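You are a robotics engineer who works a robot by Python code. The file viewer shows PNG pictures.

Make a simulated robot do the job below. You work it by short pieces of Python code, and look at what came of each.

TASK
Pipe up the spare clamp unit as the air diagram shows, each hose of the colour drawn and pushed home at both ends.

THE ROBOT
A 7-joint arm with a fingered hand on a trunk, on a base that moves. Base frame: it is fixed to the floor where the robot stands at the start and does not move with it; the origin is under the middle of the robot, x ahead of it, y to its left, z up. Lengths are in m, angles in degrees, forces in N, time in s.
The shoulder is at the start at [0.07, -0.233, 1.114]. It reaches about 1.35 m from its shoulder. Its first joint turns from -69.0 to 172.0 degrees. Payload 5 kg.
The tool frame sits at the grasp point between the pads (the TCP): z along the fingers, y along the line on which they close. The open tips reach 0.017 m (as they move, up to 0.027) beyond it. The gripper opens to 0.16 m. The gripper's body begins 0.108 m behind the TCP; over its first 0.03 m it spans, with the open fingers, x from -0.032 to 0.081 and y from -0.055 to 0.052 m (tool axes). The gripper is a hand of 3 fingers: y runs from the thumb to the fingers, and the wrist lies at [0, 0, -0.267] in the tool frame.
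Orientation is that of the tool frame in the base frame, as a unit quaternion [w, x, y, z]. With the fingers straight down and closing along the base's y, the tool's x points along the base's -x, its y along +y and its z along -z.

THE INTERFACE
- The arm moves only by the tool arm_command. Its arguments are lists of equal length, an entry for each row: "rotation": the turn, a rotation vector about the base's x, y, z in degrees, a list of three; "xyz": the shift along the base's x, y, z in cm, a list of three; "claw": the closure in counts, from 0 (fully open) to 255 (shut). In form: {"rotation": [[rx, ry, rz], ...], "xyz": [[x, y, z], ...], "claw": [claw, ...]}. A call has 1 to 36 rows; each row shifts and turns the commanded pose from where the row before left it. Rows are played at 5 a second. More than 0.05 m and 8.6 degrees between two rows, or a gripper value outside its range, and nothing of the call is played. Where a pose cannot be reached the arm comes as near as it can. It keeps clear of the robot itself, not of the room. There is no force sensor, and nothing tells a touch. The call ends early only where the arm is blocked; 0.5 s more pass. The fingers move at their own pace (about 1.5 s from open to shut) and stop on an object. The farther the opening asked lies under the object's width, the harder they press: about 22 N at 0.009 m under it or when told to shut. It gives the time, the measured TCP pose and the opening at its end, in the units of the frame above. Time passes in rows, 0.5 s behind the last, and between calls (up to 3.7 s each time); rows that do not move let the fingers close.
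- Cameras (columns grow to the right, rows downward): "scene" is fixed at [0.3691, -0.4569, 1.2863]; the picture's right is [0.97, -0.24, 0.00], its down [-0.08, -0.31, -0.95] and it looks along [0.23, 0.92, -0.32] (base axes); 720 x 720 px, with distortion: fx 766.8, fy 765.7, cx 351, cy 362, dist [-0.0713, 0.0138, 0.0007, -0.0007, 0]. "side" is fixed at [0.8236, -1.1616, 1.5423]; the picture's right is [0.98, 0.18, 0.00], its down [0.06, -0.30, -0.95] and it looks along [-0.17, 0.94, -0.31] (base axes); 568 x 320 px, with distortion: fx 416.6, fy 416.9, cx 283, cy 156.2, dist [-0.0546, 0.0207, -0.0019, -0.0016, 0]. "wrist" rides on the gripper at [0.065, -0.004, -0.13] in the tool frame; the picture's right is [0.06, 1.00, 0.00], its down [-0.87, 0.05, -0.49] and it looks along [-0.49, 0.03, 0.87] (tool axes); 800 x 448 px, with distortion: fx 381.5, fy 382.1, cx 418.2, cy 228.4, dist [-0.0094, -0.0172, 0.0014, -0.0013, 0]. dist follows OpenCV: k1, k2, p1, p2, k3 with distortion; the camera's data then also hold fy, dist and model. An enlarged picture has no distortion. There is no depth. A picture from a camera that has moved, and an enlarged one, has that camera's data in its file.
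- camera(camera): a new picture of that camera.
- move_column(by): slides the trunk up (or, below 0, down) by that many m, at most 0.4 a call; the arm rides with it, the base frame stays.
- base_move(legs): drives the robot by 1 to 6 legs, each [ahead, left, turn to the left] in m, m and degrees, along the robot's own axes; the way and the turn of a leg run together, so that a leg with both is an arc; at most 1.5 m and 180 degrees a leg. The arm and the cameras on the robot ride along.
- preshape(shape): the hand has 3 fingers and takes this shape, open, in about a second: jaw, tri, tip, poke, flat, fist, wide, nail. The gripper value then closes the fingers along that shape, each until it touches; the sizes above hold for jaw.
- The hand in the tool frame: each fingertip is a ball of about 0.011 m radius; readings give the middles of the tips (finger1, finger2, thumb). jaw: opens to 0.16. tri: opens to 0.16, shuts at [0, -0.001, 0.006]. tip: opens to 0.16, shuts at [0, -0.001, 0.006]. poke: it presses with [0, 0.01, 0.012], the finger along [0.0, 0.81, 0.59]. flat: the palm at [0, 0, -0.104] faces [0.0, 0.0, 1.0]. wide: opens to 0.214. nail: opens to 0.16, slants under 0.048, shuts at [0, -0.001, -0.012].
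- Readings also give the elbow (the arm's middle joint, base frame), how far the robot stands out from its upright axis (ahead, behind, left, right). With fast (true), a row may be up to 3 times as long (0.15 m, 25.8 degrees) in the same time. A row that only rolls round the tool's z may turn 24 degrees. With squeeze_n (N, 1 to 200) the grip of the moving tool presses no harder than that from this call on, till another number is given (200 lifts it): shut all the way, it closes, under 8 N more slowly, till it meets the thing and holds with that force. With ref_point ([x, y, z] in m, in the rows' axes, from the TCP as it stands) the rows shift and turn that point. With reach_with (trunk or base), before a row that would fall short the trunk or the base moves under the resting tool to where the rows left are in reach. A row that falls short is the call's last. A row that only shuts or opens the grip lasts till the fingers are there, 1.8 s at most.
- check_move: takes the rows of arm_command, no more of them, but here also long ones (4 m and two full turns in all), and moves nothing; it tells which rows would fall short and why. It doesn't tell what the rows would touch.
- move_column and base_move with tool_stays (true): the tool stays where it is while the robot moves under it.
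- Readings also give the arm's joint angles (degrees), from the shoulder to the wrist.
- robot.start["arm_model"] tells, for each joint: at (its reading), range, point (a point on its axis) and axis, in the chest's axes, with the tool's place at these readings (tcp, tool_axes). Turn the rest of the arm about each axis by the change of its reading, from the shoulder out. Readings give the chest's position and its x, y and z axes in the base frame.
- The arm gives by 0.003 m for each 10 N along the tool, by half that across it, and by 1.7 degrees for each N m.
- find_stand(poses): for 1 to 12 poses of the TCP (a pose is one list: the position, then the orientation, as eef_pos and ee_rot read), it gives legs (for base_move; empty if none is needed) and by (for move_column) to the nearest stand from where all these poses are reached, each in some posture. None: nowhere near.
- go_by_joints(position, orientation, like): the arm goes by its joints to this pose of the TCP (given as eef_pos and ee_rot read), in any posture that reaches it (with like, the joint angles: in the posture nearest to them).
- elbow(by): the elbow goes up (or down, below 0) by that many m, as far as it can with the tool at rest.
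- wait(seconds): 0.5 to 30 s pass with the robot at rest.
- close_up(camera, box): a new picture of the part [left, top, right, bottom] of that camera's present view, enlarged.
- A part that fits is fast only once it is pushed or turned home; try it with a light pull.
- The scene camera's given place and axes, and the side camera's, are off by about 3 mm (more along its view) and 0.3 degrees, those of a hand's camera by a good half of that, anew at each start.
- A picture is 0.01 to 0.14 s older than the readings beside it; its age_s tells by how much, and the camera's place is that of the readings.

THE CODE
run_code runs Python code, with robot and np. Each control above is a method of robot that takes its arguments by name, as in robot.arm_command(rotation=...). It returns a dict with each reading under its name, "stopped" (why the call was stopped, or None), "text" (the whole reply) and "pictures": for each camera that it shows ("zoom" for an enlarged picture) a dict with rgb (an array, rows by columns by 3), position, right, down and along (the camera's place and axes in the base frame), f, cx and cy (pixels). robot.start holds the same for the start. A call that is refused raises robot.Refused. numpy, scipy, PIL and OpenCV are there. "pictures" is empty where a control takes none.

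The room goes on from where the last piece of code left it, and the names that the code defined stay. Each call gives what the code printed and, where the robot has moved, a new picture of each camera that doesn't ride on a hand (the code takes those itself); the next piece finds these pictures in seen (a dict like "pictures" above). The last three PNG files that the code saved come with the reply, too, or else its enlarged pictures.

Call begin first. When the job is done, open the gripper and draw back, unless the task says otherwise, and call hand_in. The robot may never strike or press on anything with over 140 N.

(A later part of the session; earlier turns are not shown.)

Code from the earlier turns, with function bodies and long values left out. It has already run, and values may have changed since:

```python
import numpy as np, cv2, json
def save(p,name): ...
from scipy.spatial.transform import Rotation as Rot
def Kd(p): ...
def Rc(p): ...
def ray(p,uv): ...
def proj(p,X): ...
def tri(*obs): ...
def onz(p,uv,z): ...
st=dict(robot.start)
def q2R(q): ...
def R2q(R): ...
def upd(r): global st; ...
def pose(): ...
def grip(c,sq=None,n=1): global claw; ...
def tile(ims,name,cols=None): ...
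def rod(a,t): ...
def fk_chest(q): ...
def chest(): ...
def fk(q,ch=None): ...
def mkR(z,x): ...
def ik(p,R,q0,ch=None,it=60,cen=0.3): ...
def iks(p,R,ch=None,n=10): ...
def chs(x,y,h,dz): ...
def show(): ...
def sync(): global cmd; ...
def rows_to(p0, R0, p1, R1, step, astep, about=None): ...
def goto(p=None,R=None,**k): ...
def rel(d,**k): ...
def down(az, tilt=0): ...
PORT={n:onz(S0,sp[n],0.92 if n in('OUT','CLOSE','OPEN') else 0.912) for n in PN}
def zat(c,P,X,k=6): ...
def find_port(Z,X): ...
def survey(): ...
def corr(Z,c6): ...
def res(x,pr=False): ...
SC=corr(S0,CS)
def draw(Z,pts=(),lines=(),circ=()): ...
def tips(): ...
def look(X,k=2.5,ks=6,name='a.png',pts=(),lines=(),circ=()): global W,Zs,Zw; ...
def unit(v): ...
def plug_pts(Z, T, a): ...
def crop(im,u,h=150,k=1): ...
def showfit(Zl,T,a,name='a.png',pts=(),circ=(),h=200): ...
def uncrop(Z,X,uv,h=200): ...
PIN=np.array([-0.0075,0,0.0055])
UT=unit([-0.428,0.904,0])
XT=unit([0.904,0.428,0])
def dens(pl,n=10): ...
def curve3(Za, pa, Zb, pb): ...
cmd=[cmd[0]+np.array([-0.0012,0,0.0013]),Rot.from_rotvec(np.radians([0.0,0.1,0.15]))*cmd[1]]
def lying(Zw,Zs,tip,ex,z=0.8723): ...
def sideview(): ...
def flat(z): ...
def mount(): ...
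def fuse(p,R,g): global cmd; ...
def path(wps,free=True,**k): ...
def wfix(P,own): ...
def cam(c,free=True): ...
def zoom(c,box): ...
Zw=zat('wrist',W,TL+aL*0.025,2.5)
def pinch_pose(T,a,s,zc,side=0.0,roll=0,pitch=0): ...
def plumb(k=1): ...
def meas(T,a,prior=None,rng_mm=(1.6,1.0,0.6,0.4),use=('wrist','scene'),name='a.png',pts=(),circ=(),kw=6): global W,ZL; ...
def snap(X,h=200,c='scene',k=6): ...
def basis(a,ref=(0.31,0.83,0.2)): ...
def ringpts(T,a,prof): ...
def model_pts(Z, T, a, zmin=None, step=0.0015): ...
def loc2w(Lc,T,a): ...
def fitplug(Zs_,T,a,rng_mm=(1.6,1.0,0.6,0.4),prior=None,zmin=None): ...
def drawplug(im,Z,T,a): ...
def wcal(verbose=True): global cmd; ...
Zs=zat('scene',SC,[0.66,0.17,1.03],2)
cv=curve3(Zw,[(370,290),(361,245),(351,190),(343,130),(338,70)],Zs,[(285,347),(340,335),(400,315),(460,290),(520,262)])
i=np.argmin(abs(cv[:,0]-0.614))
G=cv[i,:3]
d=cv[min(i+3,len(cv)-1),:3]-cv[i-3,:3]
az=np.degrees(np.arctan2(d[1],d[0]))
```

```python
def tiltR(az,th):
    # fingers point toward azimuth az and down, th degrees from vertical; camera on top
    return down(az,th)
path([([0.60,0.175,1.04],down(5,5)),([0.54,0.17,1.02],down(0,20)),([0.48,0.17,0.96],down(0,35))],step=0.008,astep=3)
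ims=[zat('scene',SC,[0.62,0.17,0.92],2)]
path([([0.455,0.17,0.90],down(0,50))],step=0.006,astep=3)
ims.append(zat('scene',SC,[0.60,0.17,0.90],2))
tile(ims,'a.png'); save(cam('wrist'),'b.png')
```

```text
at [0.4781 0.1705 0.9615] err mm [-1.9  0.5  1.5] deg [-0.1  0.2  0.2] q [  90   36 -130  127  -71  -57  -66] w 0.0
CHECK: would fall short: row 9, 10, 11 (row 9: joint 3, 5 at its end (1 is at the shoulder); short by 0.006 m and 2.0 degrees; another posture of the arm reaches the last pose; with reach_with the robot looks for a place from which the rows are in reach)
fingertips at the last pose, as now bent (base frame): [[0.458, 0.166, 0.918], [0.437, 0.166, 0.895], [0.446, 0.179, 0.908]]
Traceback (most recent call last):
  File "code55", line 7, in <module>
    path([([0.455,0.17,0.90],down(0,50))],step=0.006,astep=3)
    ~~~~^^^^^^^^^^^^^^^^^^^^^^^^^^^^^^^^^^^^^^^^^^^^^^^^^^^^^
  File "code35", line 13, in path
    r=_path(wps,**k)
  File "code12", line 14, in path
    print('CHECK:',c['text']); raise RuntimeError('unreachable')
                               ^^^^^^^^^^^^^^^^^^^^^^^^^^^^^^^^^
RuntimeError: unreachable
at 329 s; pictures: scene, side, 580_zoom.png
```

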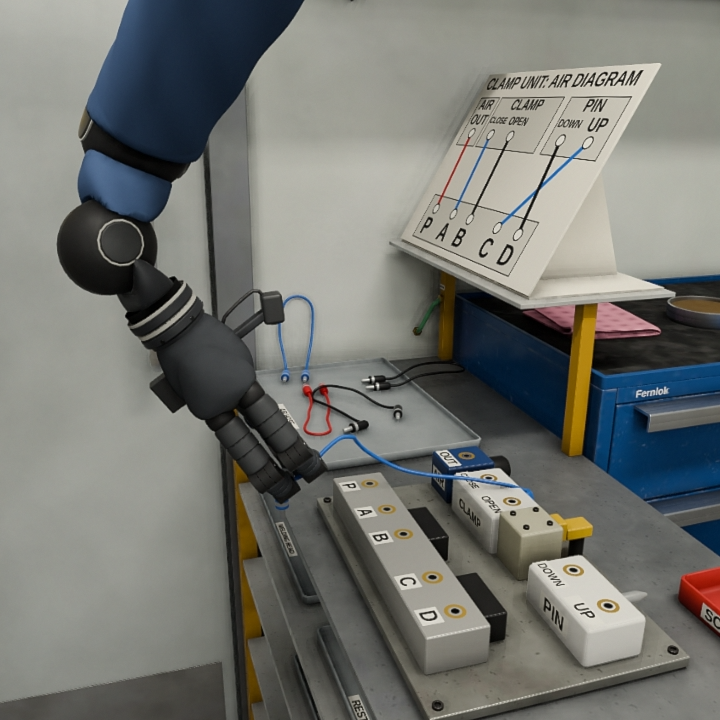

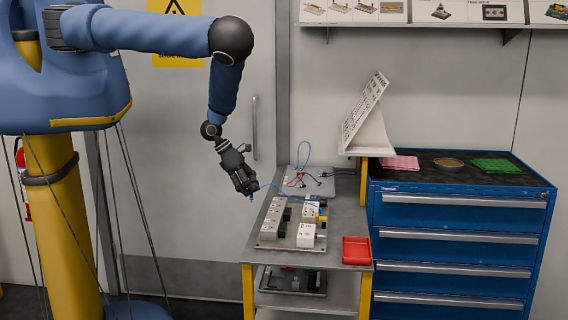

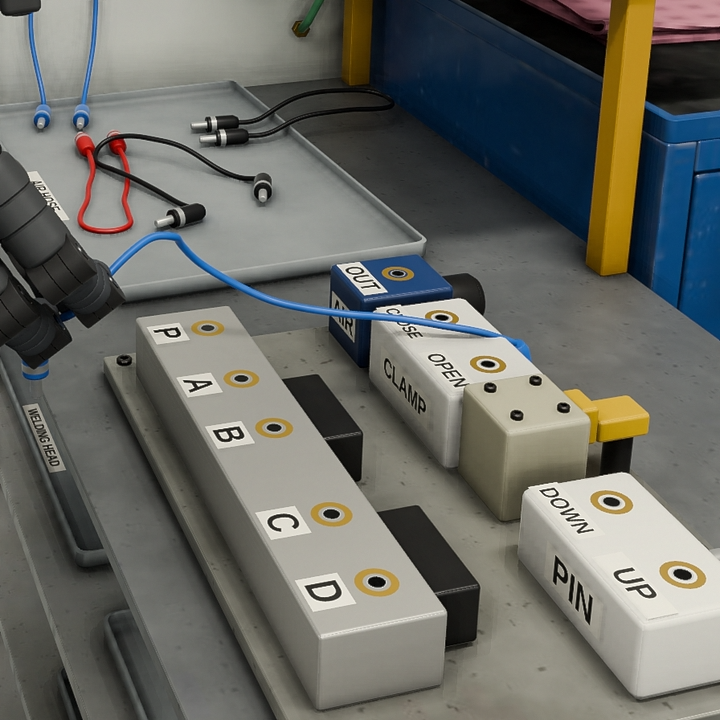

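```python
def PR(psi,th):
    h=np.array([np.cos(np.radians(psi)),np.sin(np.radians(psi)),0]);up=np.array([0,0,1.]);t=np.radians(th)
    z=np.sin(t)*h-np.cos(t)*up; f=np.cos(t)*h+np.sin(t)*up; u=np.cross(z,f)
    return Rot.from_matrix(np.array([f,u,z]).T@np.array([XT,UT,[0,0,1.]]))
T3={'edge':([0.47,0.17,0.79],PR(2,48)),'edgeD':([0.475,0.0,0.79],PR(2,48)),'drape':([0.455,0.17,0.82],down(0,40)),'hi':([0.47,0.1,1.15],PR(0,48)),
 'UP':([0.689,-0.016,0.93],PR(0,48)),'OUT':([0.677,0.257,0.94],PR(0,48)),'D':([0.57,0.01,0.93],PR(0,48)),'P':([0.56,0.234,0.93],PR(0,48)),'A+':([0.56,0.18,0.93],PR(35,48)),'A-':([0.56,0.18,0.93],PR(-35,48)),
 'v':([0.68,0.17,1.2],down(0)),'tray':([0.63,0.5,0.87],down(0))}
seeds=[st['joint angles'],[60,30,-100,100,-60,-50,-70],[30,40,-55,90,-45,-30,-90],[10,30,-45,110,40,-60,100]]
print(list(T3))
for x,y,h in [(-0.2,0.2,20),(-0.35,0.2,20),(-0.35,0.05,20),(-0.35,0.1,10),(-0.45,0.1,20),(-0.3,0.0,30),(-0.35,0.25,0)]:
  for dz in (0.25,0.41):
    row=[]
    for n,(p,R) in T3.items():
        best=-1;bs=''
        for k,s in enumerate(seeds[:3]):
            q,e,m,pts=ik(np.array(p,float),R,s,chs(x,y,h,dz),it=40)
            if e<0.002 and m>best and q[4]<0: best=m
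        row.append(round(best))
    print((x,y,h,dz),row)
```

```text
['edge', 'edgeD', 'drape', 'hi', 'UP', 'OUT', 'D', 'P', 'A+', 'A-', 'v', 'tray']
(-0.2, 0.2, 20, 0.25) [17, -1, 4, -1, 11, 12, 12, 5, -1, 2, 7, 16]
(-0.2, 0.2, 20, 0.41) [5, -1, 28, -1, 0, 34, -1, 15, -1, 0, 11, 17]
(-0.35, 0.2, 20, 0.25) [30, -1, 18, 5, 7, 30, 13, 17, -1, 2, 7, 14]
(-0.35, 0.2, 20, 0.41) [10, -1, 40, 10, 6, 28, 5, 32, -1, 3, 11, -1]
(-0.35, 0.05, 20, 0.25) [17, 27, 11, 8, 22, 24, 25, 12, 0, 2, 9, -1]
(-0.35, 0.05, 20, 0.41) [23, 9, 35, 8, 18, 33, 25, 29, -1, 1, 11, -1]
(-0.35, 0.1, 10, 0.25) [29, 21, 15, 11, 19, 29, 28, 17, 0, 3, 5, -1]
(-0.35, 0.1, 10, 0.41) [18, 7, 41, 11, 17, 29, 21, 33, -1, 2, 13, -1]
(-0.45, 0.1, 20, 0.25) [33, 14, 22, 10, 14, 29, 20, 25, -1, 3, -1, -1]
(-0.45, 0.1, 20, 0.41) [20, 13, 44, 15, 14, 27, 17, 31, -1, 5, -1, -1]
(-0.3, 0.0, 30, 0.25) [16, 23, 7, 5, 30, 14, 10, 7, 1, 1, 7, -1]
(-0.3, 0.0, 30, 0.41) [34, 9, 23, 4, 22, 30, 34, 13, -1, 0, 10, -1]
(-0.35, 0.25, 0, 0.25) [21, 3, 27, 16, 11, 28, 13, 29, -1, 5, 1, -1]
(-0.35, 0.25, 0, 0.41) [8, -1, 33, 23, 10, 23, 9, 24, -1, 5, 15, -1]
at 329 s; pictures: none, as the robot has not moved
```

```python
def base_to(x,y,h,stay=True):
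    x0,y0,h0=st['robot x, y, heading']; c,s=np.cos(np.radians(h0)),np.sin(np.radians(h0)); dx,dy=x-x0,y-y0
    legs=[[dx*c+dy*s,-dx*s+dy*c,0]]
    if abs(h-h0)>1: legs.append([0,0,h-h0])
    r=upd(robot.base_move(legs=legs,tool_stays=stay))
    print('base',st['robot x, y, heading'],'tool err',np.round((pose()[0]-cmd[0])*1000,1),'q',np.round(st['joint angles']),'elbow',st['elbow'])
    if stay: fuse(*pose(),0.7)
    else: sync()
    return r
base_to(-0.34,0.07,20)
path([([0.46,0.17,0.91],down(0,42)),([0.455,0.17,0.87],down(0,45))],step=0.005,astep=3)
Zs=zat('scene',SC,[0.58,0.17,0.88],2)
tile([Zs,cam('wrist')],'a.png')
```

```text
base [-0.3442, 0.0664, 20.2] tool err [-0.  -0.9 -0.9] q [  90.   29. -123.  107.  -62.  -44.  -83.] elbow [0.3675, -0.1767, 1.5053]
at [0.4533 0.1682 0.8719] err mm [-1.7 -1.8  1.9] deg [ 0.   0.1 -0.1] q [  80   25 -125  103  -61  -62  -79] w 0.0
at 338 s; pictures: scene, side, a.png
```

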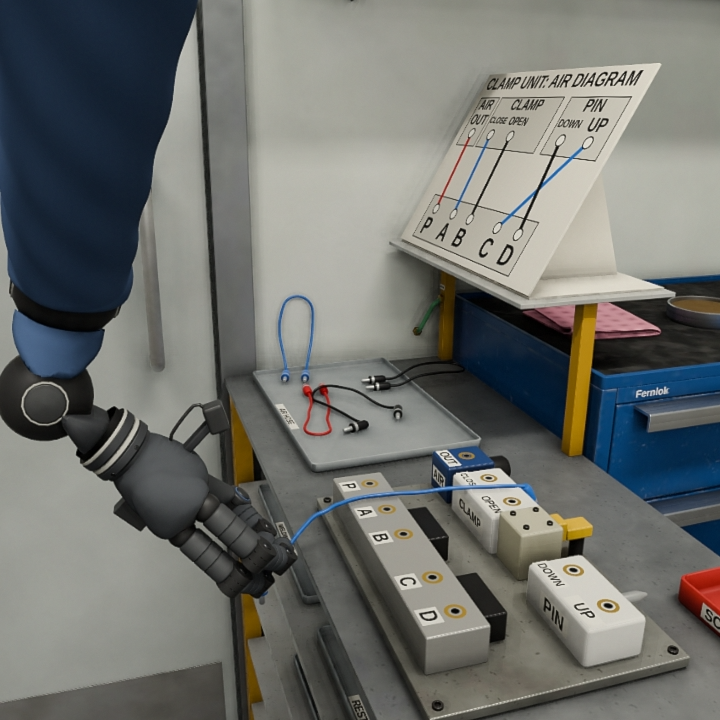

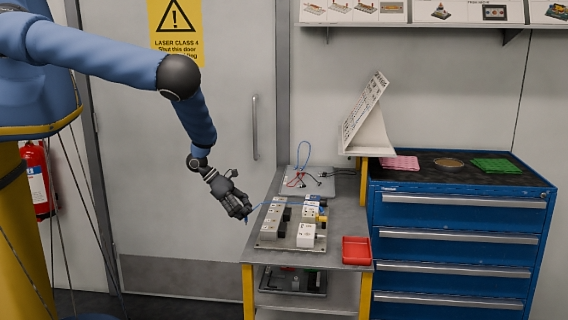

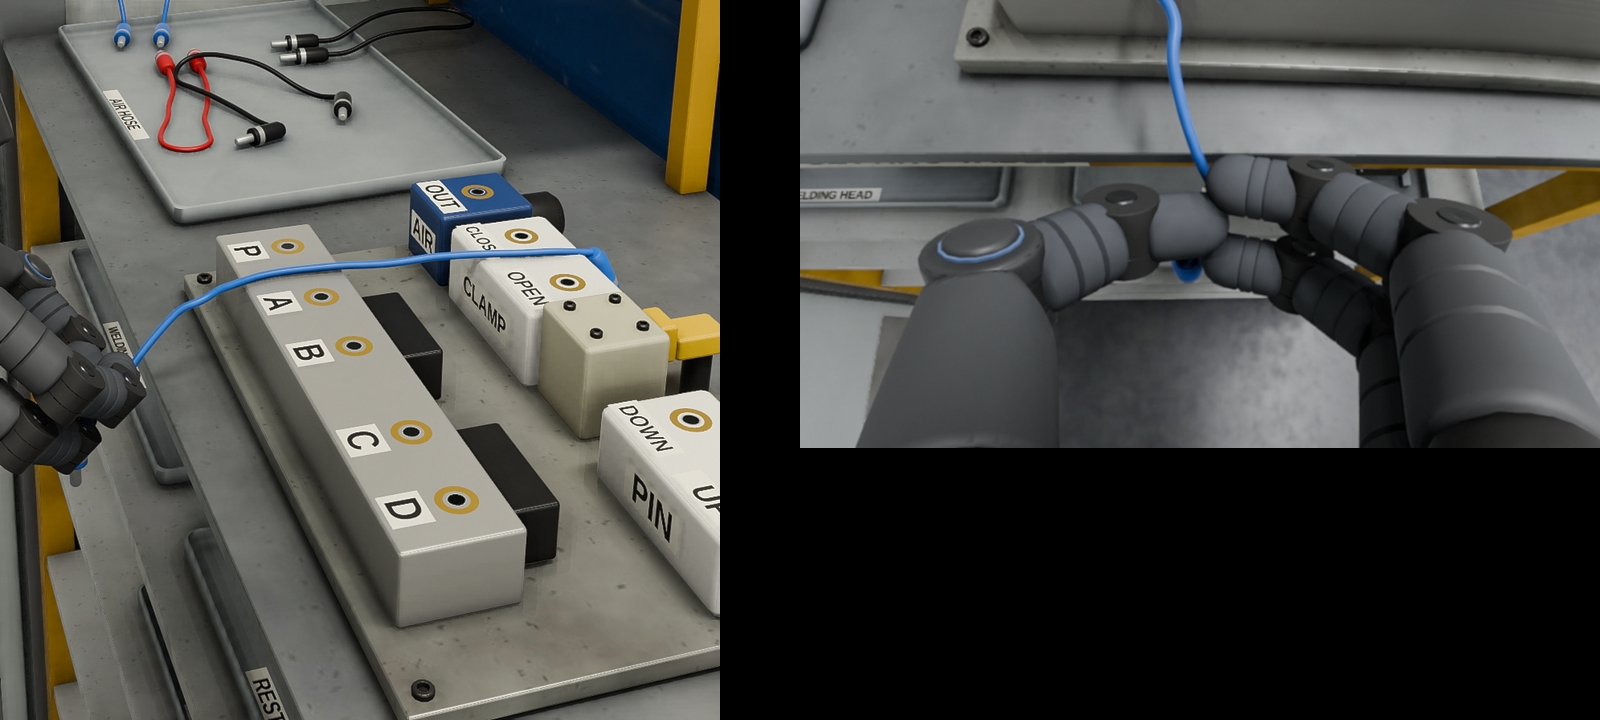

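```python
goto([0.461,0.17,0.861],down(0,55),step=0.004,astep=3)
for c in (248,242,235,225,210): grip(c)
rel([-0.05,0,0.0],step=0.01); upd(robot.wait(seconds=2))
Zs=zat('scene',SC,[0.58,0.17,0.86],2)
tile([Zs,cam('wrist')],'a.png')
```

```text
at [0.4614 0.1706 0.8602] err mm [ 0.4  0.6 -0.8] deg [ 0.3 -0.   0. ] q [  75   23 -125  100  -65  -75  -75] w 0.0
at [0.4106 0.1707 0.8607] err mm [-0.5  0.5 -0. ] deg [ 0.2 -0.   0. ] q [  60   28 -105  102  -78  -87  -77] w 0.0269
at 347 s; pictures: scene, side, a.png
```

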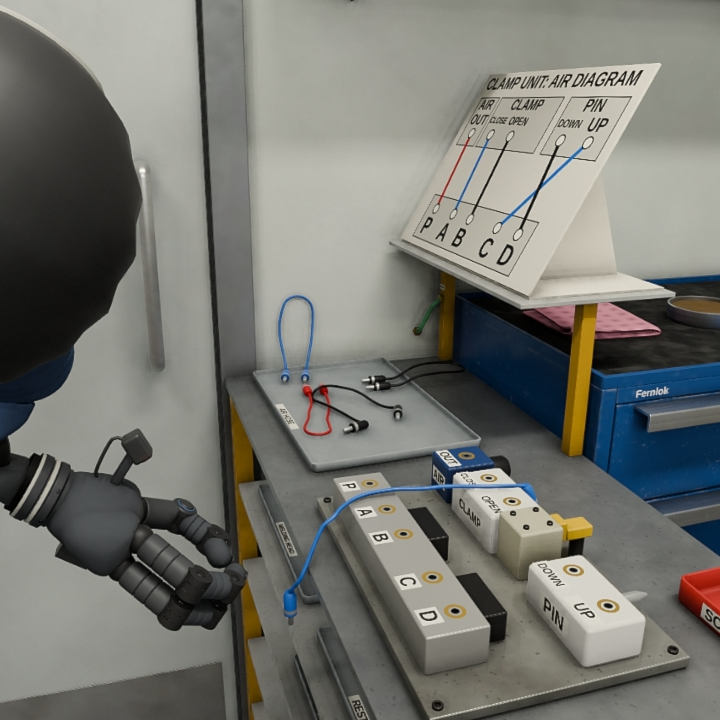

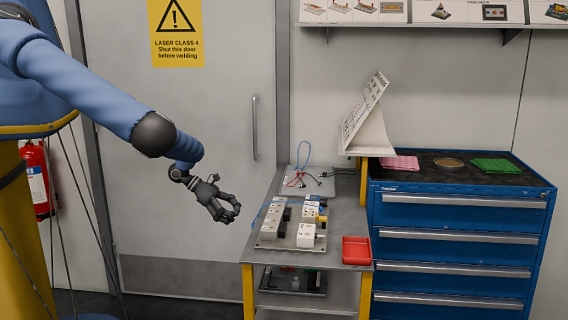

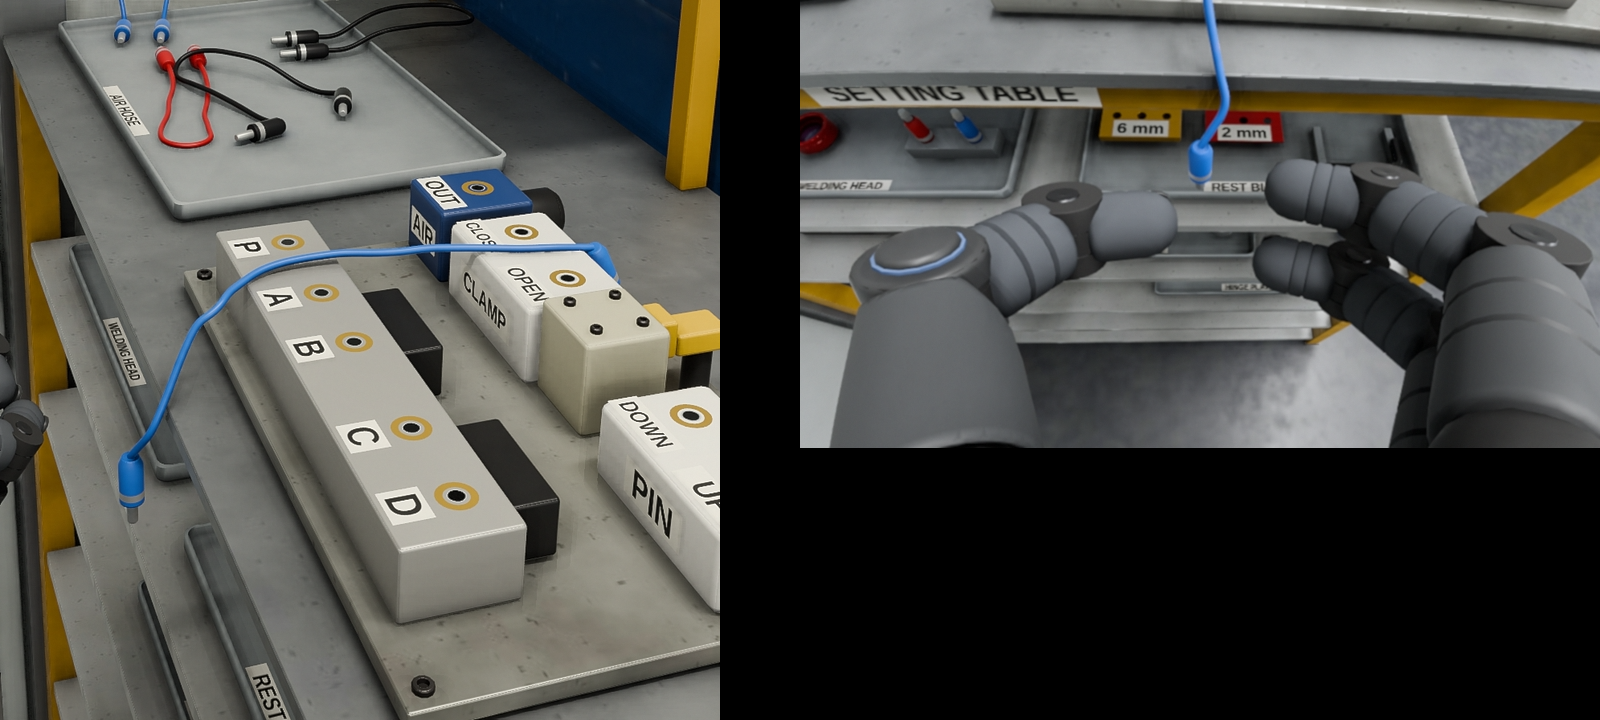

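```python
print(st['elbow'],st['joint angles'])
W=cam('wrist')
X,e=tri((W,(400,160)),(Zs,(130,477))); print(X,e)
TH,aH=meas(X-[0,0,0.028],np.array([0,0,1.]),plumb(0.5),rng_mm=(3,2,1.2,0.7,0.4),kw=4)
print('edge',tri((W,(402,82)),(Zs,(163,392))), 'rail bottom',onz(W,(402,110),0.83),onz(W,(402,110),0.82))
def hand_spheres(shape='jaw',a=0.016):
    S=[]
    def chain(pts,n=3):
        for (p,r),(q,s) in zip(pts[:-1],pts[1:]):
            for k in range(n): S.append((np.array(p)*(1-k/n)+np.array(q)*k/n,r*(1-k/n)+s*k/n))
        S.append((np.array(pts[-1][0]),pts[-1][1]))
    if shape=='jaw':
        for x in(0.015,-0.015): chain([((x,a,0.006),0.011),((x,a+0.021,-0.012),0.014),((x,0.045+a*0.55,-0.046),0.015),((x,0.04,-0.1),0.014)])
        chain([((0,-a,0.0046),0.0115),((0,-a-0.014,-0.017),0.016),((0,-0.045-a*0.6,-0.047),0.017),((0,-0.042,-0.1),0.015)])
    else:
        for x in(0.015,-0.015): chain([((x,a,-0.012),0.012),((x,a+0.027,-0.019),0.014),((x,0.055+a*0.7,-0.05),0.015),((x,0.04,-0.1),0.014)])
        chain([((0,-a,-0.013),0.012),((0,-a-0.025,-0.02),0.015),((0,-0.055-a*0.7,-0.05),0.017),((0,-0.042,-0.1),0.015)])
    for y in(-0.02,0,0.02): S.append((np.array([0,y,-0.13]),0.036))
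    S+=[(np.array([0,0,-0.165]),0.036),(np.array([0,0,-0.2]),0.034),(np.array([0,0,-0.267]),0.042),(np.array([0.066,-0.004,-0.135]),0.02),(np.array([0.045,0,-0.14]),0.012),(np.array([-0.036,0,-0.135]),0.016)]
    return np.array([s[0] for s in S]),np.array([s[1] for s in S])
YAW=Rot.from_euler('z',2.4,degrees=True); O=np.array([0.565,0.1305,0])
def U(p): return YAW.inv().apply(np.array(p,float)-O)   # unit-aligned coords, origin under port B
BOX={'top':([-0.083,-0.26,0.853],[0.32,0.62,0.862]),'rail':([-0.078,-0.26,0.82],[-0.04,0.62,0.86]),'tier':([-0.08,-0.26,0.66],[0.3,0.6,0.70]),
'manifold':([-0.033,-0.144,0.86],[0.021,0.128,0.9105]),'clamp':([0.086,-0.012,0.86],[0.139,0.087,0.9185]),'air':([0.084,0.095,0.86],[0.14,0.146,0.9185]),
'head':([0.088,-0.055,0.86],[0.14,-0.011,0.929]),'pin':([0.084,-0.175,0.86],[0.138,-0.078,0.9125]),'arm':([0.13,-0.045,0.86],[0.18,-0.02,0.915]),'plate':([-0.043,-0.178,0.86],[0.18,0.16,0.871])}
INST=[]
def clear(p,R,shape='jaw',a=0.016,skip=()):
    c,r=hand_spheres(shape,a); X=U(p+R.apply(c)); out={}
    for n,(lo,hi) in BOX.items():
        d=np.linalg.norm(np.maximum(np.maximum(np.array(lo)-X,X-np.array(hi)),0),axis=1)-r; out[n]=d.min()
    for n in INST:
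        if n in skip: continue
        q=U(PORT[n]); d=np.hypot(np.maximum(np.linalg.norm(X[:,:2]-q[:2],axis=1)-0.0065,0),np.maximum(X[:,2]-q[2]-0.030,0))-r; out[n]=d.min()
    return {k:round(v*1000,1) for k,v in sorted(out.items(),key=lambda t:t[1])[:3]}
for th in (25,30,35,40,45,50):
    R=PR(2.4,th); print(th,clear(TH+[0,0,0.030]-R.apply(PIN),R,a=0.022),[clear(PORT[n]+[0,0,0.017]-R.apply(PIN),R) for n in('UP','OPEN')])
```

```text
[0.2998, -0.1974, 1.262] [60.5, 28.4, -105.1, 102.5, -78.2, -86.6, -77.2]
[0.4645 0.1804 0.8171] [0.0004 0.0004]
tip [0.4654 0.1803 0.7904] axis [-0.0064 -0.0028  1.    ]
edge (array([0.4808, 0.1816, 0.8603]), array([0.0034, 0.0034])) rail bottom [0.4875 0.1806 0.83  ] [0.4968 0.181  0.82  ]
25 {'rail': np.float64(-14.0), 'top': np.float64(-13.6), 'plate': np.float64(13.7)} [{'pin': np.float64(5.5), 'head': np.float64(43.5), 'plate': np.float64(47.0)}, {'head': np.float64(-1.7), 'clamp': np.float64(5.4), 'arm': np.float64(17.4)}]
30 {'top': np.float64(-14.0), 'rail': np.float64(-14.0), 'plate': np.float64(16.1)} [{'pin': np.float64(5.5), 'head': np.float64(41.8), 'plate': np.float64(47.0)}, {'head': np.float64(-1.7), 'clamp': np.float64(5.5), 'arm': np.float64(17.4)}]
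35 {'top': np.float64(-14.0), 'rail': np.float64(-14.0), 'plate': np.float64(18.9)} [{'pin': np.float64(5.5), 'head': np.float64(40.2), 'plate': np.float64(47.0)}, {'head': np.float64(-1.7), 'clamp': np.float64(5.5), 'arm': np.float64(17.4)}]
40 {'top': np.float64(-14.0), 'rail': np.float64(-13.0), 'plate': np.float64(22.0)} [{'pin': np.float64(5.5), 'head': np.float64(38.7), 'plate': np.float64(47.0)}, {'head': np.float64(-1.7), 'clamp': np.float64(5.5), 'arm': np.float64(17.4)}]
45 {'top': np.float64(-14.0), 'rail': np.float64(-11.8), 'plate': np.float64(24.8)} [{'pin': np.float64(5.6), 'head': np.float64(37.4), 'plate': np.float64(47.1)}, {'head': np.float64(-1.6), 'clamp': np.float64(5.5), 'arm': np.float64(17.4)}]
50 {'top': np.float64(-12.7), 'rail': np.float64(-11.0), 'plate': np.float64(27.2)} [{'pin': np.float64(5.6), 'head': np.float64(36.3), 'manifold': np.float64(43.6)}, {'head': np.float64(-1.6), 'clamp': np.float64(5.6), 'arm': np.float64(17.4)}]
at 347 s; pictures: a.png
```

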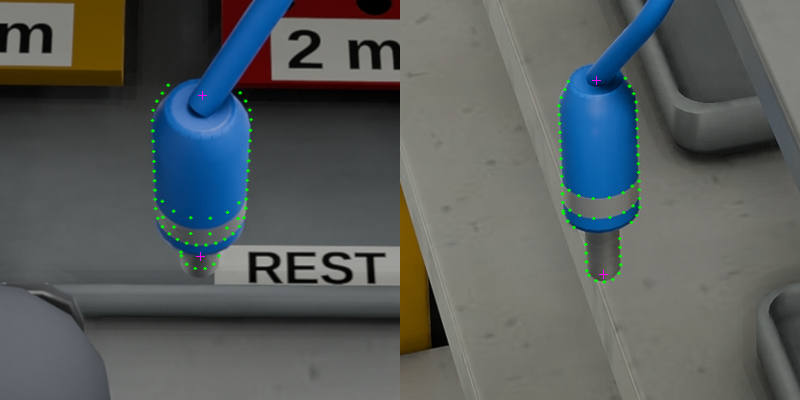

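```python
path([([0.43,0.17,0.98],down(0,30)),([0.60,0.175,0.99],down(0,0))],step=0.015)
print(st['elbow'])
look([0.60,0.18,0.915],k=1.6,ks=3.5)
```

```text
at [0.6003 0.1744 0.9888] err mm [ 0.3 -0.6 -1.2] deg [ 0.1 -0.1  0. ] q [  87   27 -107   70  -72    3 -116] w 0.0269
[0.3666, -0.1633, 1.4876]
at 352 s; pictures: scene, side, a.png
```

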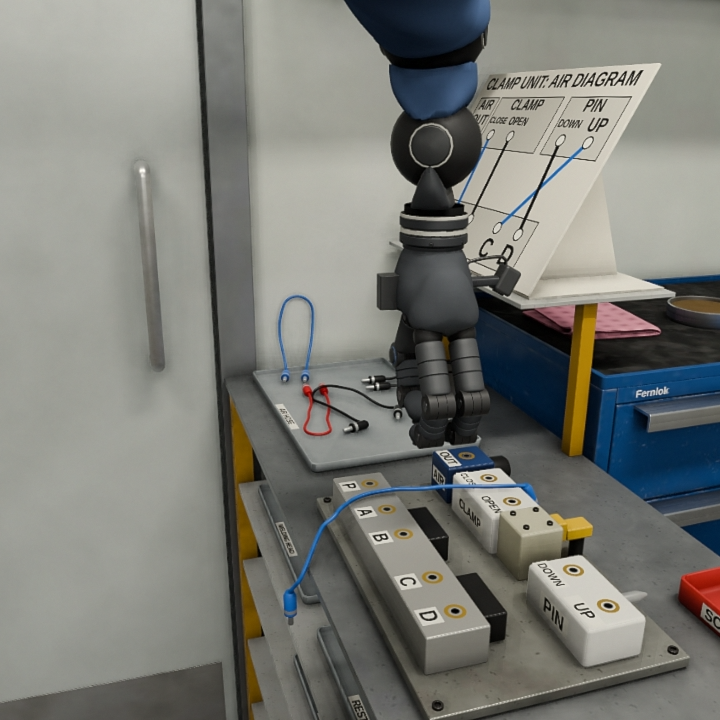

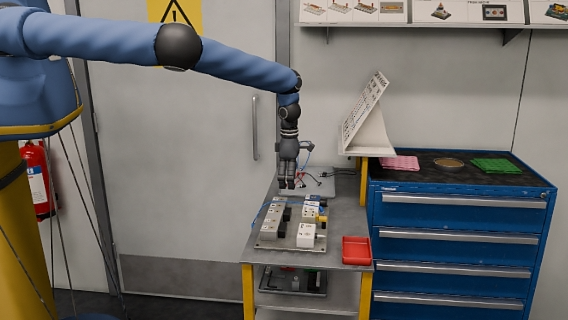

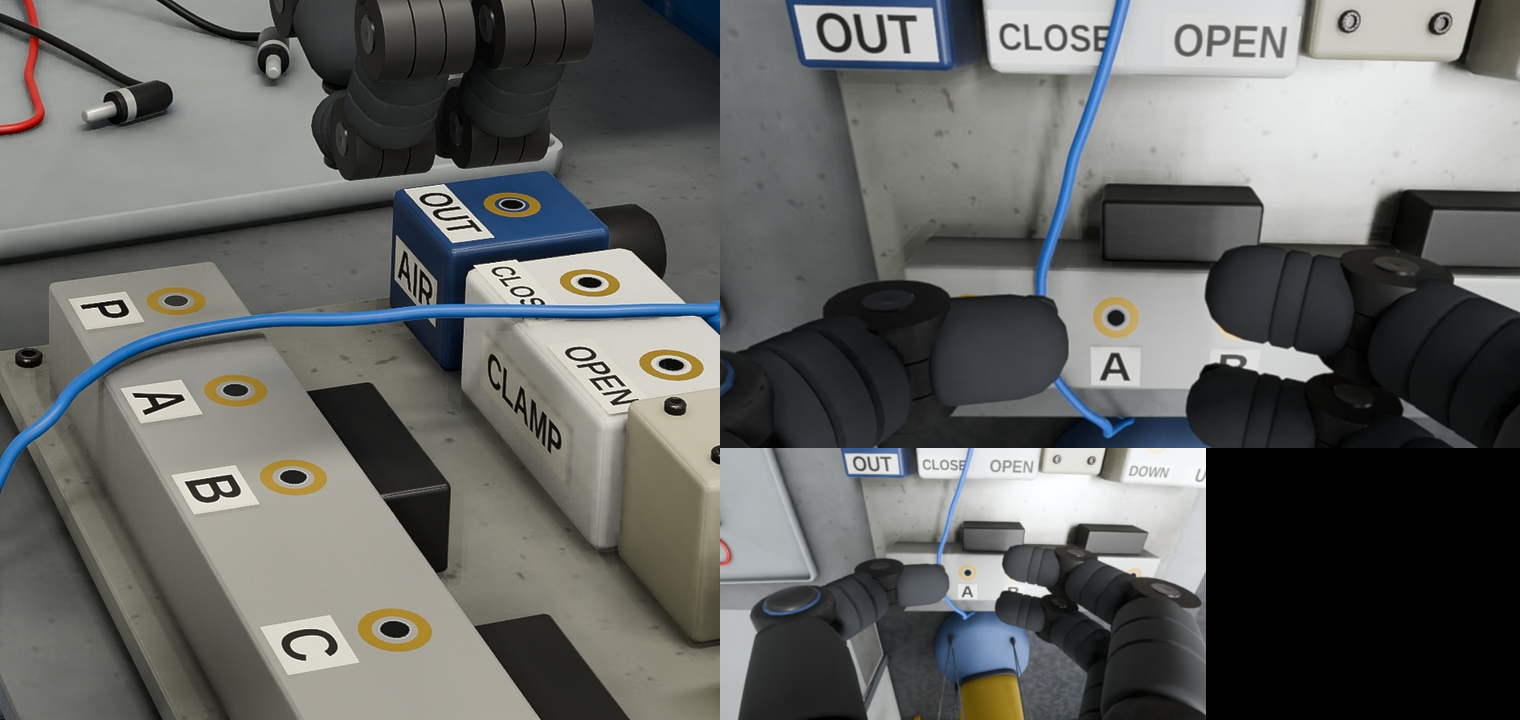

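```python
cv=curve3(Zw,[(322,295),(324,260),(338,215),(355,160),(375,100),(392,50)],Zs,[(190,332),(250,322),(320,319),(400,314),(480,310),(550,311)])
print(cv[::3])
i=np.argmin(abs(cv[:,0]-0.597)); G=cv[i,:3]; d=cv[min(i+3,len(cv)-1),:3]-cv[max(i-3,0),:3]; az=np.degrees(np.arctan2(d[1],d[0])); print(G,az)
grip(230)
goto([G[0],G[1],0.95],down(az))
goto([G[0],G[1],max(G[2]-0.0045,0.9115)],step=0.006,free=False)
grip(255,sq=3); print(st['fingertips'])
ims=[]
goto([0.61,0.19,0.935],down(0),step=0.006); ims.append(zat('scene',SC,[0.57,0.18,0.89],2.6))
goto([0.675,0.18,0.935],step=0.005); ims.append(zat('scene',SC,[0.57,0.18,0.89],2.6))
tile(ims,'a.png')
```

```text
[[0.573  0.207  0.9154 0.0184]
 [0.5863 0.2061 0.9152 0.3054]
 [0.5981 0.2029 0.9156 0.0954]
 [0.6096 0.1992 0.9168 0.316 ]
 [0.6207 0.1959 0.918  0.1704]
 [0.6315 0.1925 0.9194 0.2975]
 [0.6405 0.1896 0.9199 0.3529]
 [0.6499 0.1865 0.9205 0.0187]]
[0.5981 0.2029 0.9156] -16.417690447673735
at [0.5979 0.2041 0.9496] err mm [-0.2  1.2 -0.4] deg [0.  0.1 0.2] q [  83   24 -104   65  -72    1 -102] w 0.0161
at [0.5985 0.2023 0.9111] err mm [ 0.4 -0.6 -0.4] deg [0.  0.1 0.2] q [  81   23 -105   62  -69    1 -103] w 0.0161
[[0.0153, 0.0058, -0.0099], [-0.0154, 0.0054, -0.01], [0.0006, -0.0082, -0.0109]]
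at [0.6104 0.1899 0.9344] err mm [ 0.4 -0.1 -0.6] deg [ 0.1 -0.3 -0.1] q [  84   24 -109   63  -68    4 -118] w 0.0001
at [0.674  0.1812 0.9349] err mm [-1.   1.2 -0.1] deg [ 0.1 -0.1 -0.1] q [  83   19 -111   48  -68   10 -127] w 0.0001
at 364 s; pictures: scene, side, a.png
```

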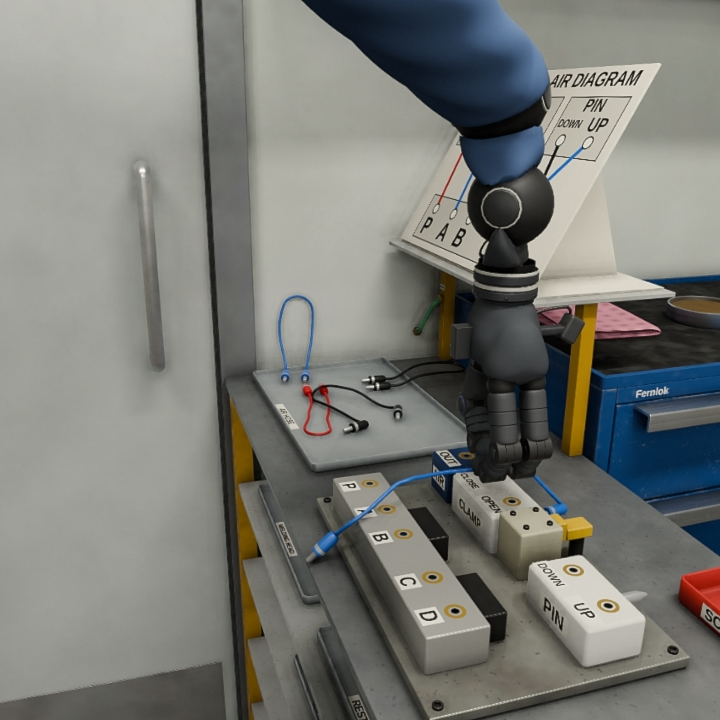

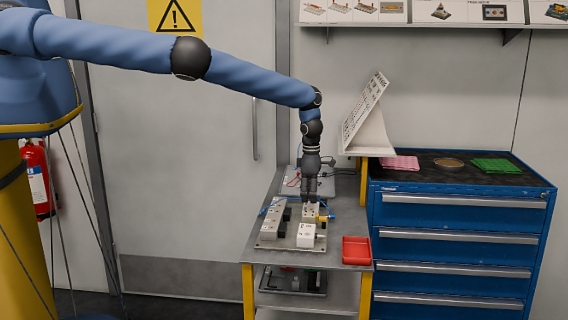

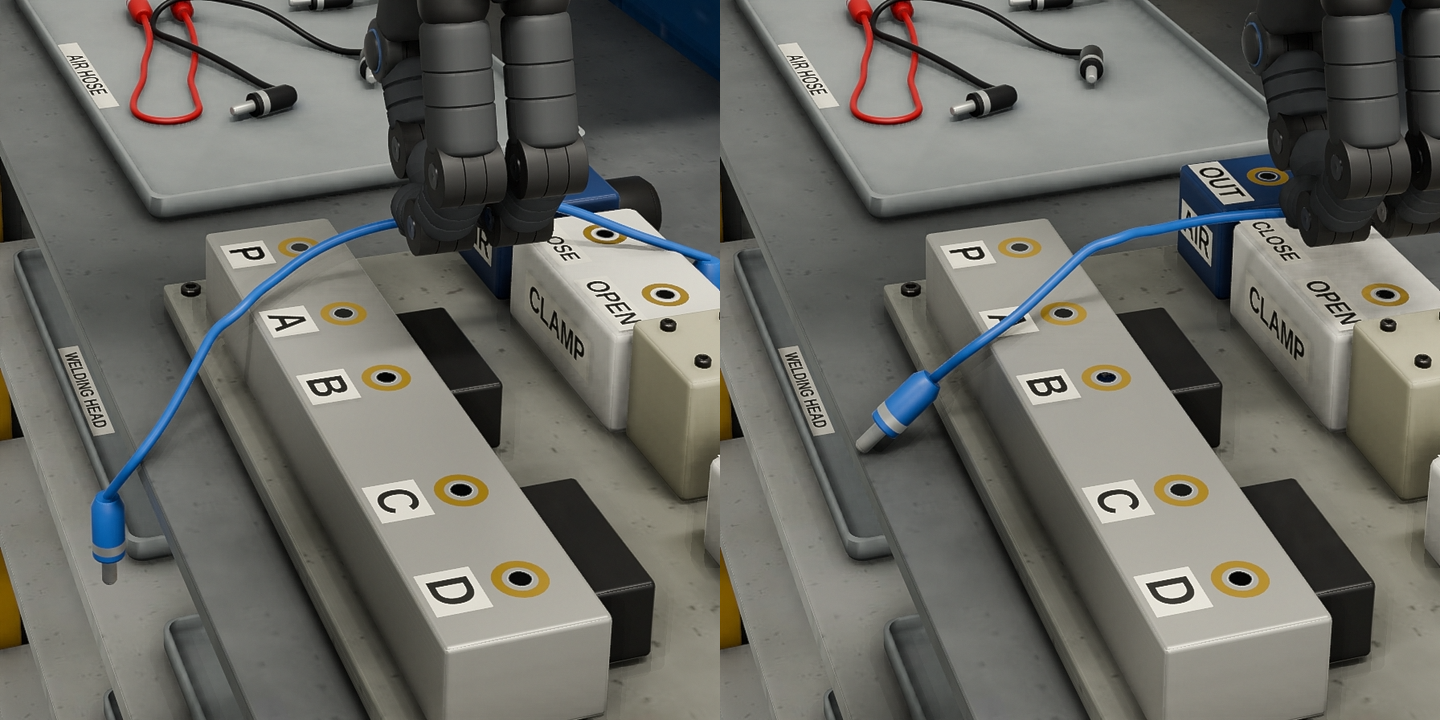

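```python
ims=[]
goto([0.665,0.175,0.985],step=0.005); upd(robot.wait(seconds=1)); ims.append(zat('scene',SC,[0.57,0.18,0.91],2.6))
goto([0.65,0.17,0.985],down(0,-15),step=0.005); upd(robot.wait(seconds=1)); ims.append(zat('scene',SC,[0.57,0.18,0.91],2.6))
tile(ims,'a.png')
```

```text
at [0.6644 0.1737 0.9837] err mm [-0.6 -1.3 -1.3] deg [ 0.  -0.2 -0. ] q [  87   22 -110   55  -70    9 -125] w 0.0001
at [0.6541 0.1723 0.9862] err mm [4.1 2.3 1.2] deg [0.1 0.5 0.2] q [  85    7 -127   25  -81   41 -143] w 0.0001
at 370 s; pictures: scene, side, a.png
```

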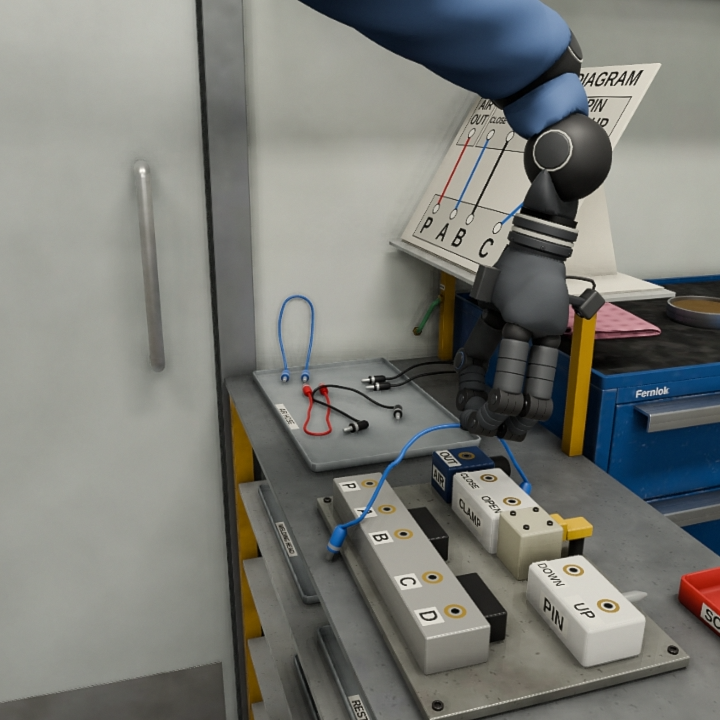

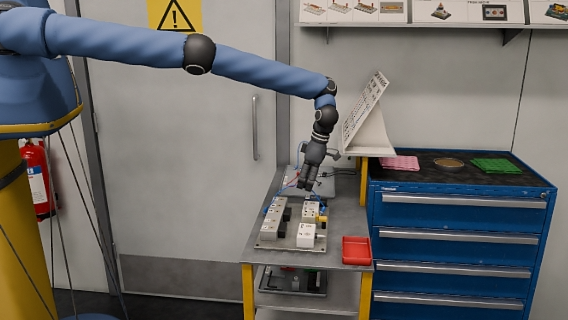

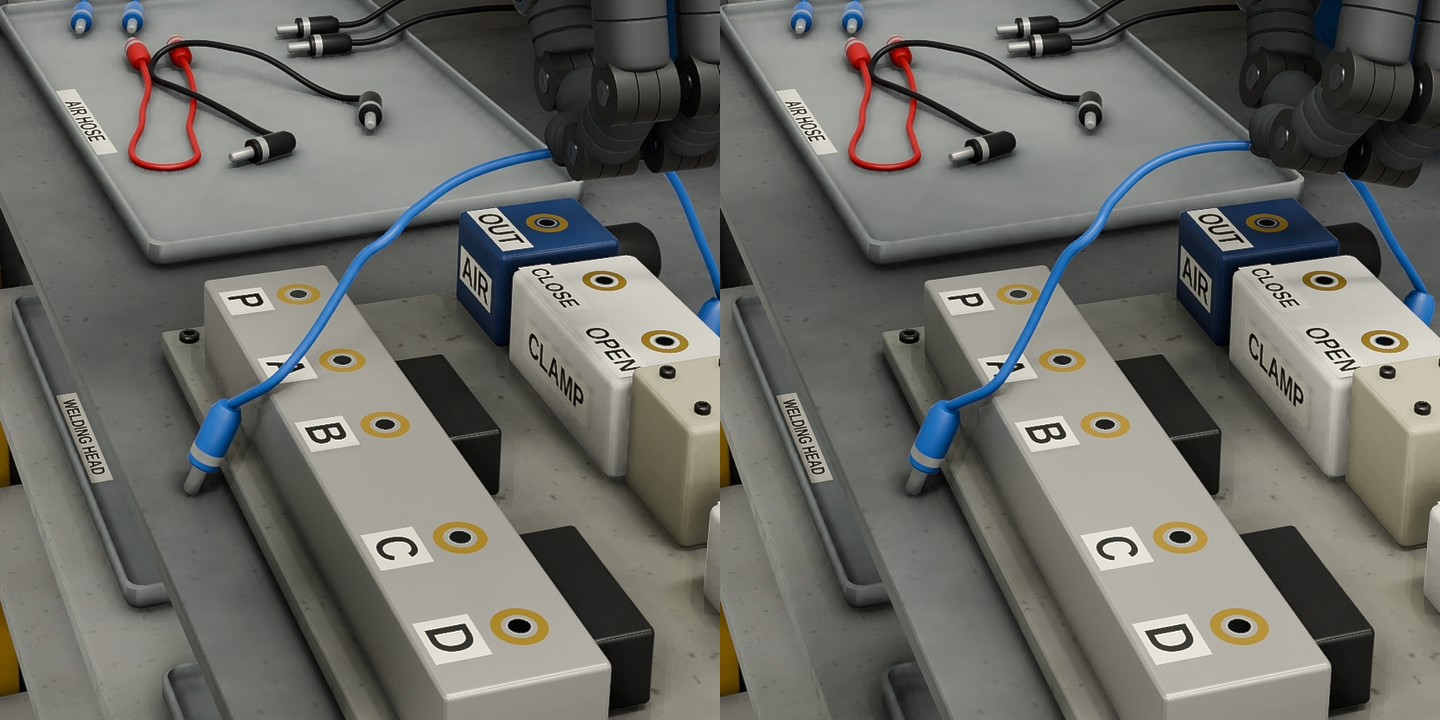

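```python
goto([0.645,0.17,0.995],down(0,0),step=0.005)
base_to(-0.22,0.14,20)
goto([0.62,0.165,1.01],step=0.005); upd(robot.wait(seconds=1))
look([0.52,0.165,0.90],k=2,ks=3.5)
```

```text
at [0.6442 0.1692 0.9954] err mm [-0.8 -0.8  0.4] deg [-0.2  0.1  0.2] q [  86   24 -106   60  -73    5 -123] w 0.0001
base [-0.2186, 0.1381, 20.1] tool err [-2.4 -2.2  0.5] q [  86.   39. -104.   88.  -73.   -3. -110.] elbow [0.4681, -0.1968, 1.489]
at [0.6206 0.1655 1.0111] err mm [0.6 0.5 1.1] deg [-0.   0.1  0.1] q [  88   40 -107   93  -72   -3 -107] w 0.0001
at 378 s; pictures: scene, side, a.png
```

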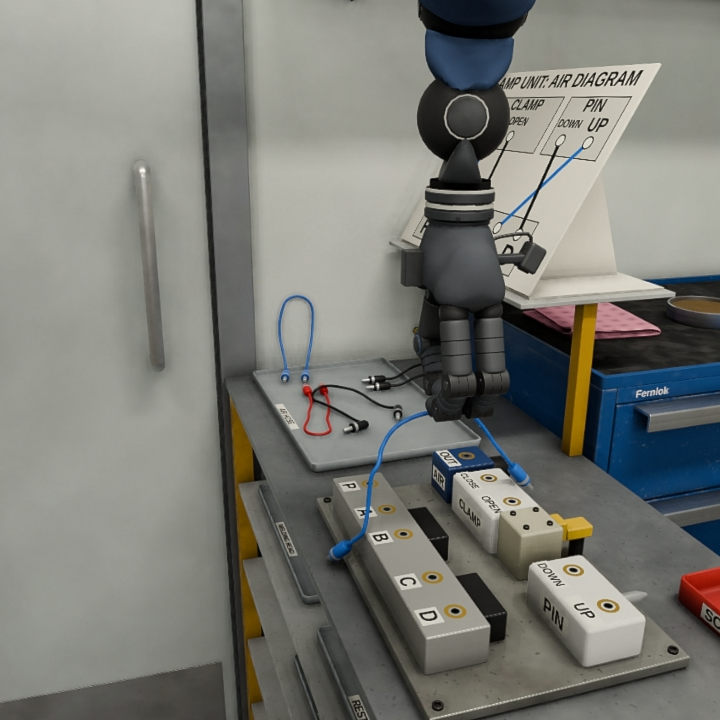

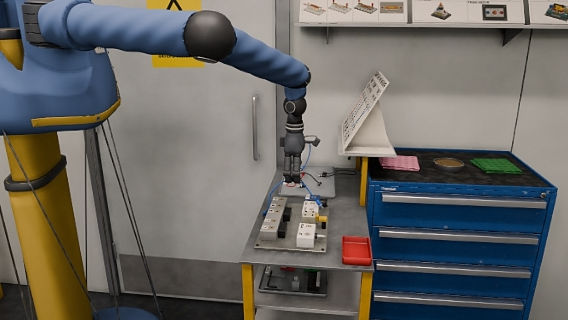

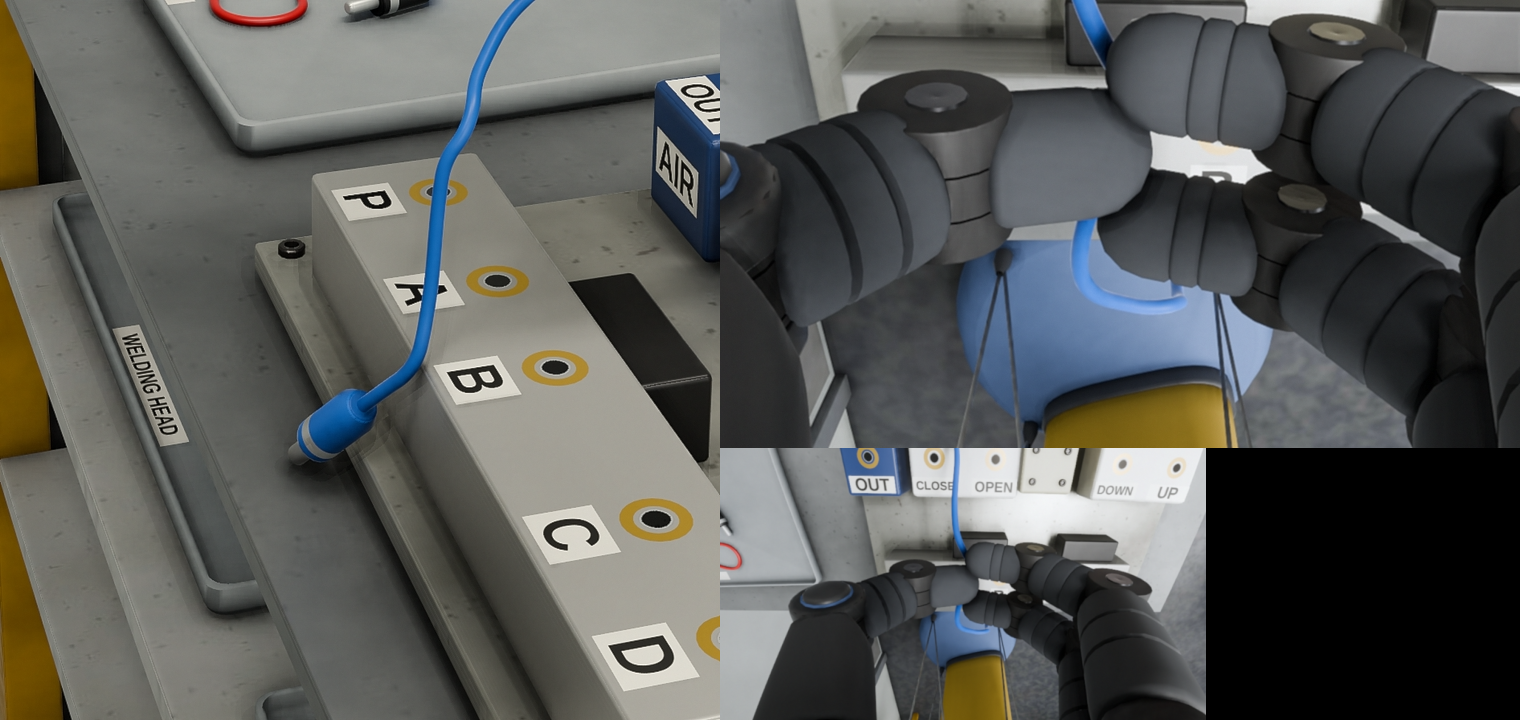

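```python
ims=[]
path([([0.60,0.19,1.09],down(0,0)),([0.50,0.21,1.11],down(0,15))],step=0.007); upd(robot.wait(seconds=1.5))
ims.append(zat('scene',SC,[0.52,0.2,0.97],2))
goto([0.50,0.21,1.06],down(0,25),step=0.007); upd(robot.wait(seconds=1))
ims.append(zat('scene',SC,[0.52,0.2,0.94],2))
tile(ims,'a.png')
```

```text
at [0.4999 0.2097 1.1088] err mm [-0.1 -0.3 -1.2] deg [ 0.2 -0.2  0.1] q [ 103   36 -116  121  -72  -16  -77] w 0.0001
at [0.5    0.2095 1.0594] err mm [ 0.  -0.5 -0.6] deg [-0.2  0.2  0.1] q [  99   33 -120  122  -72  -31  -71] w 0.0001
at 389 s; pictures: scene, side, a.png
```

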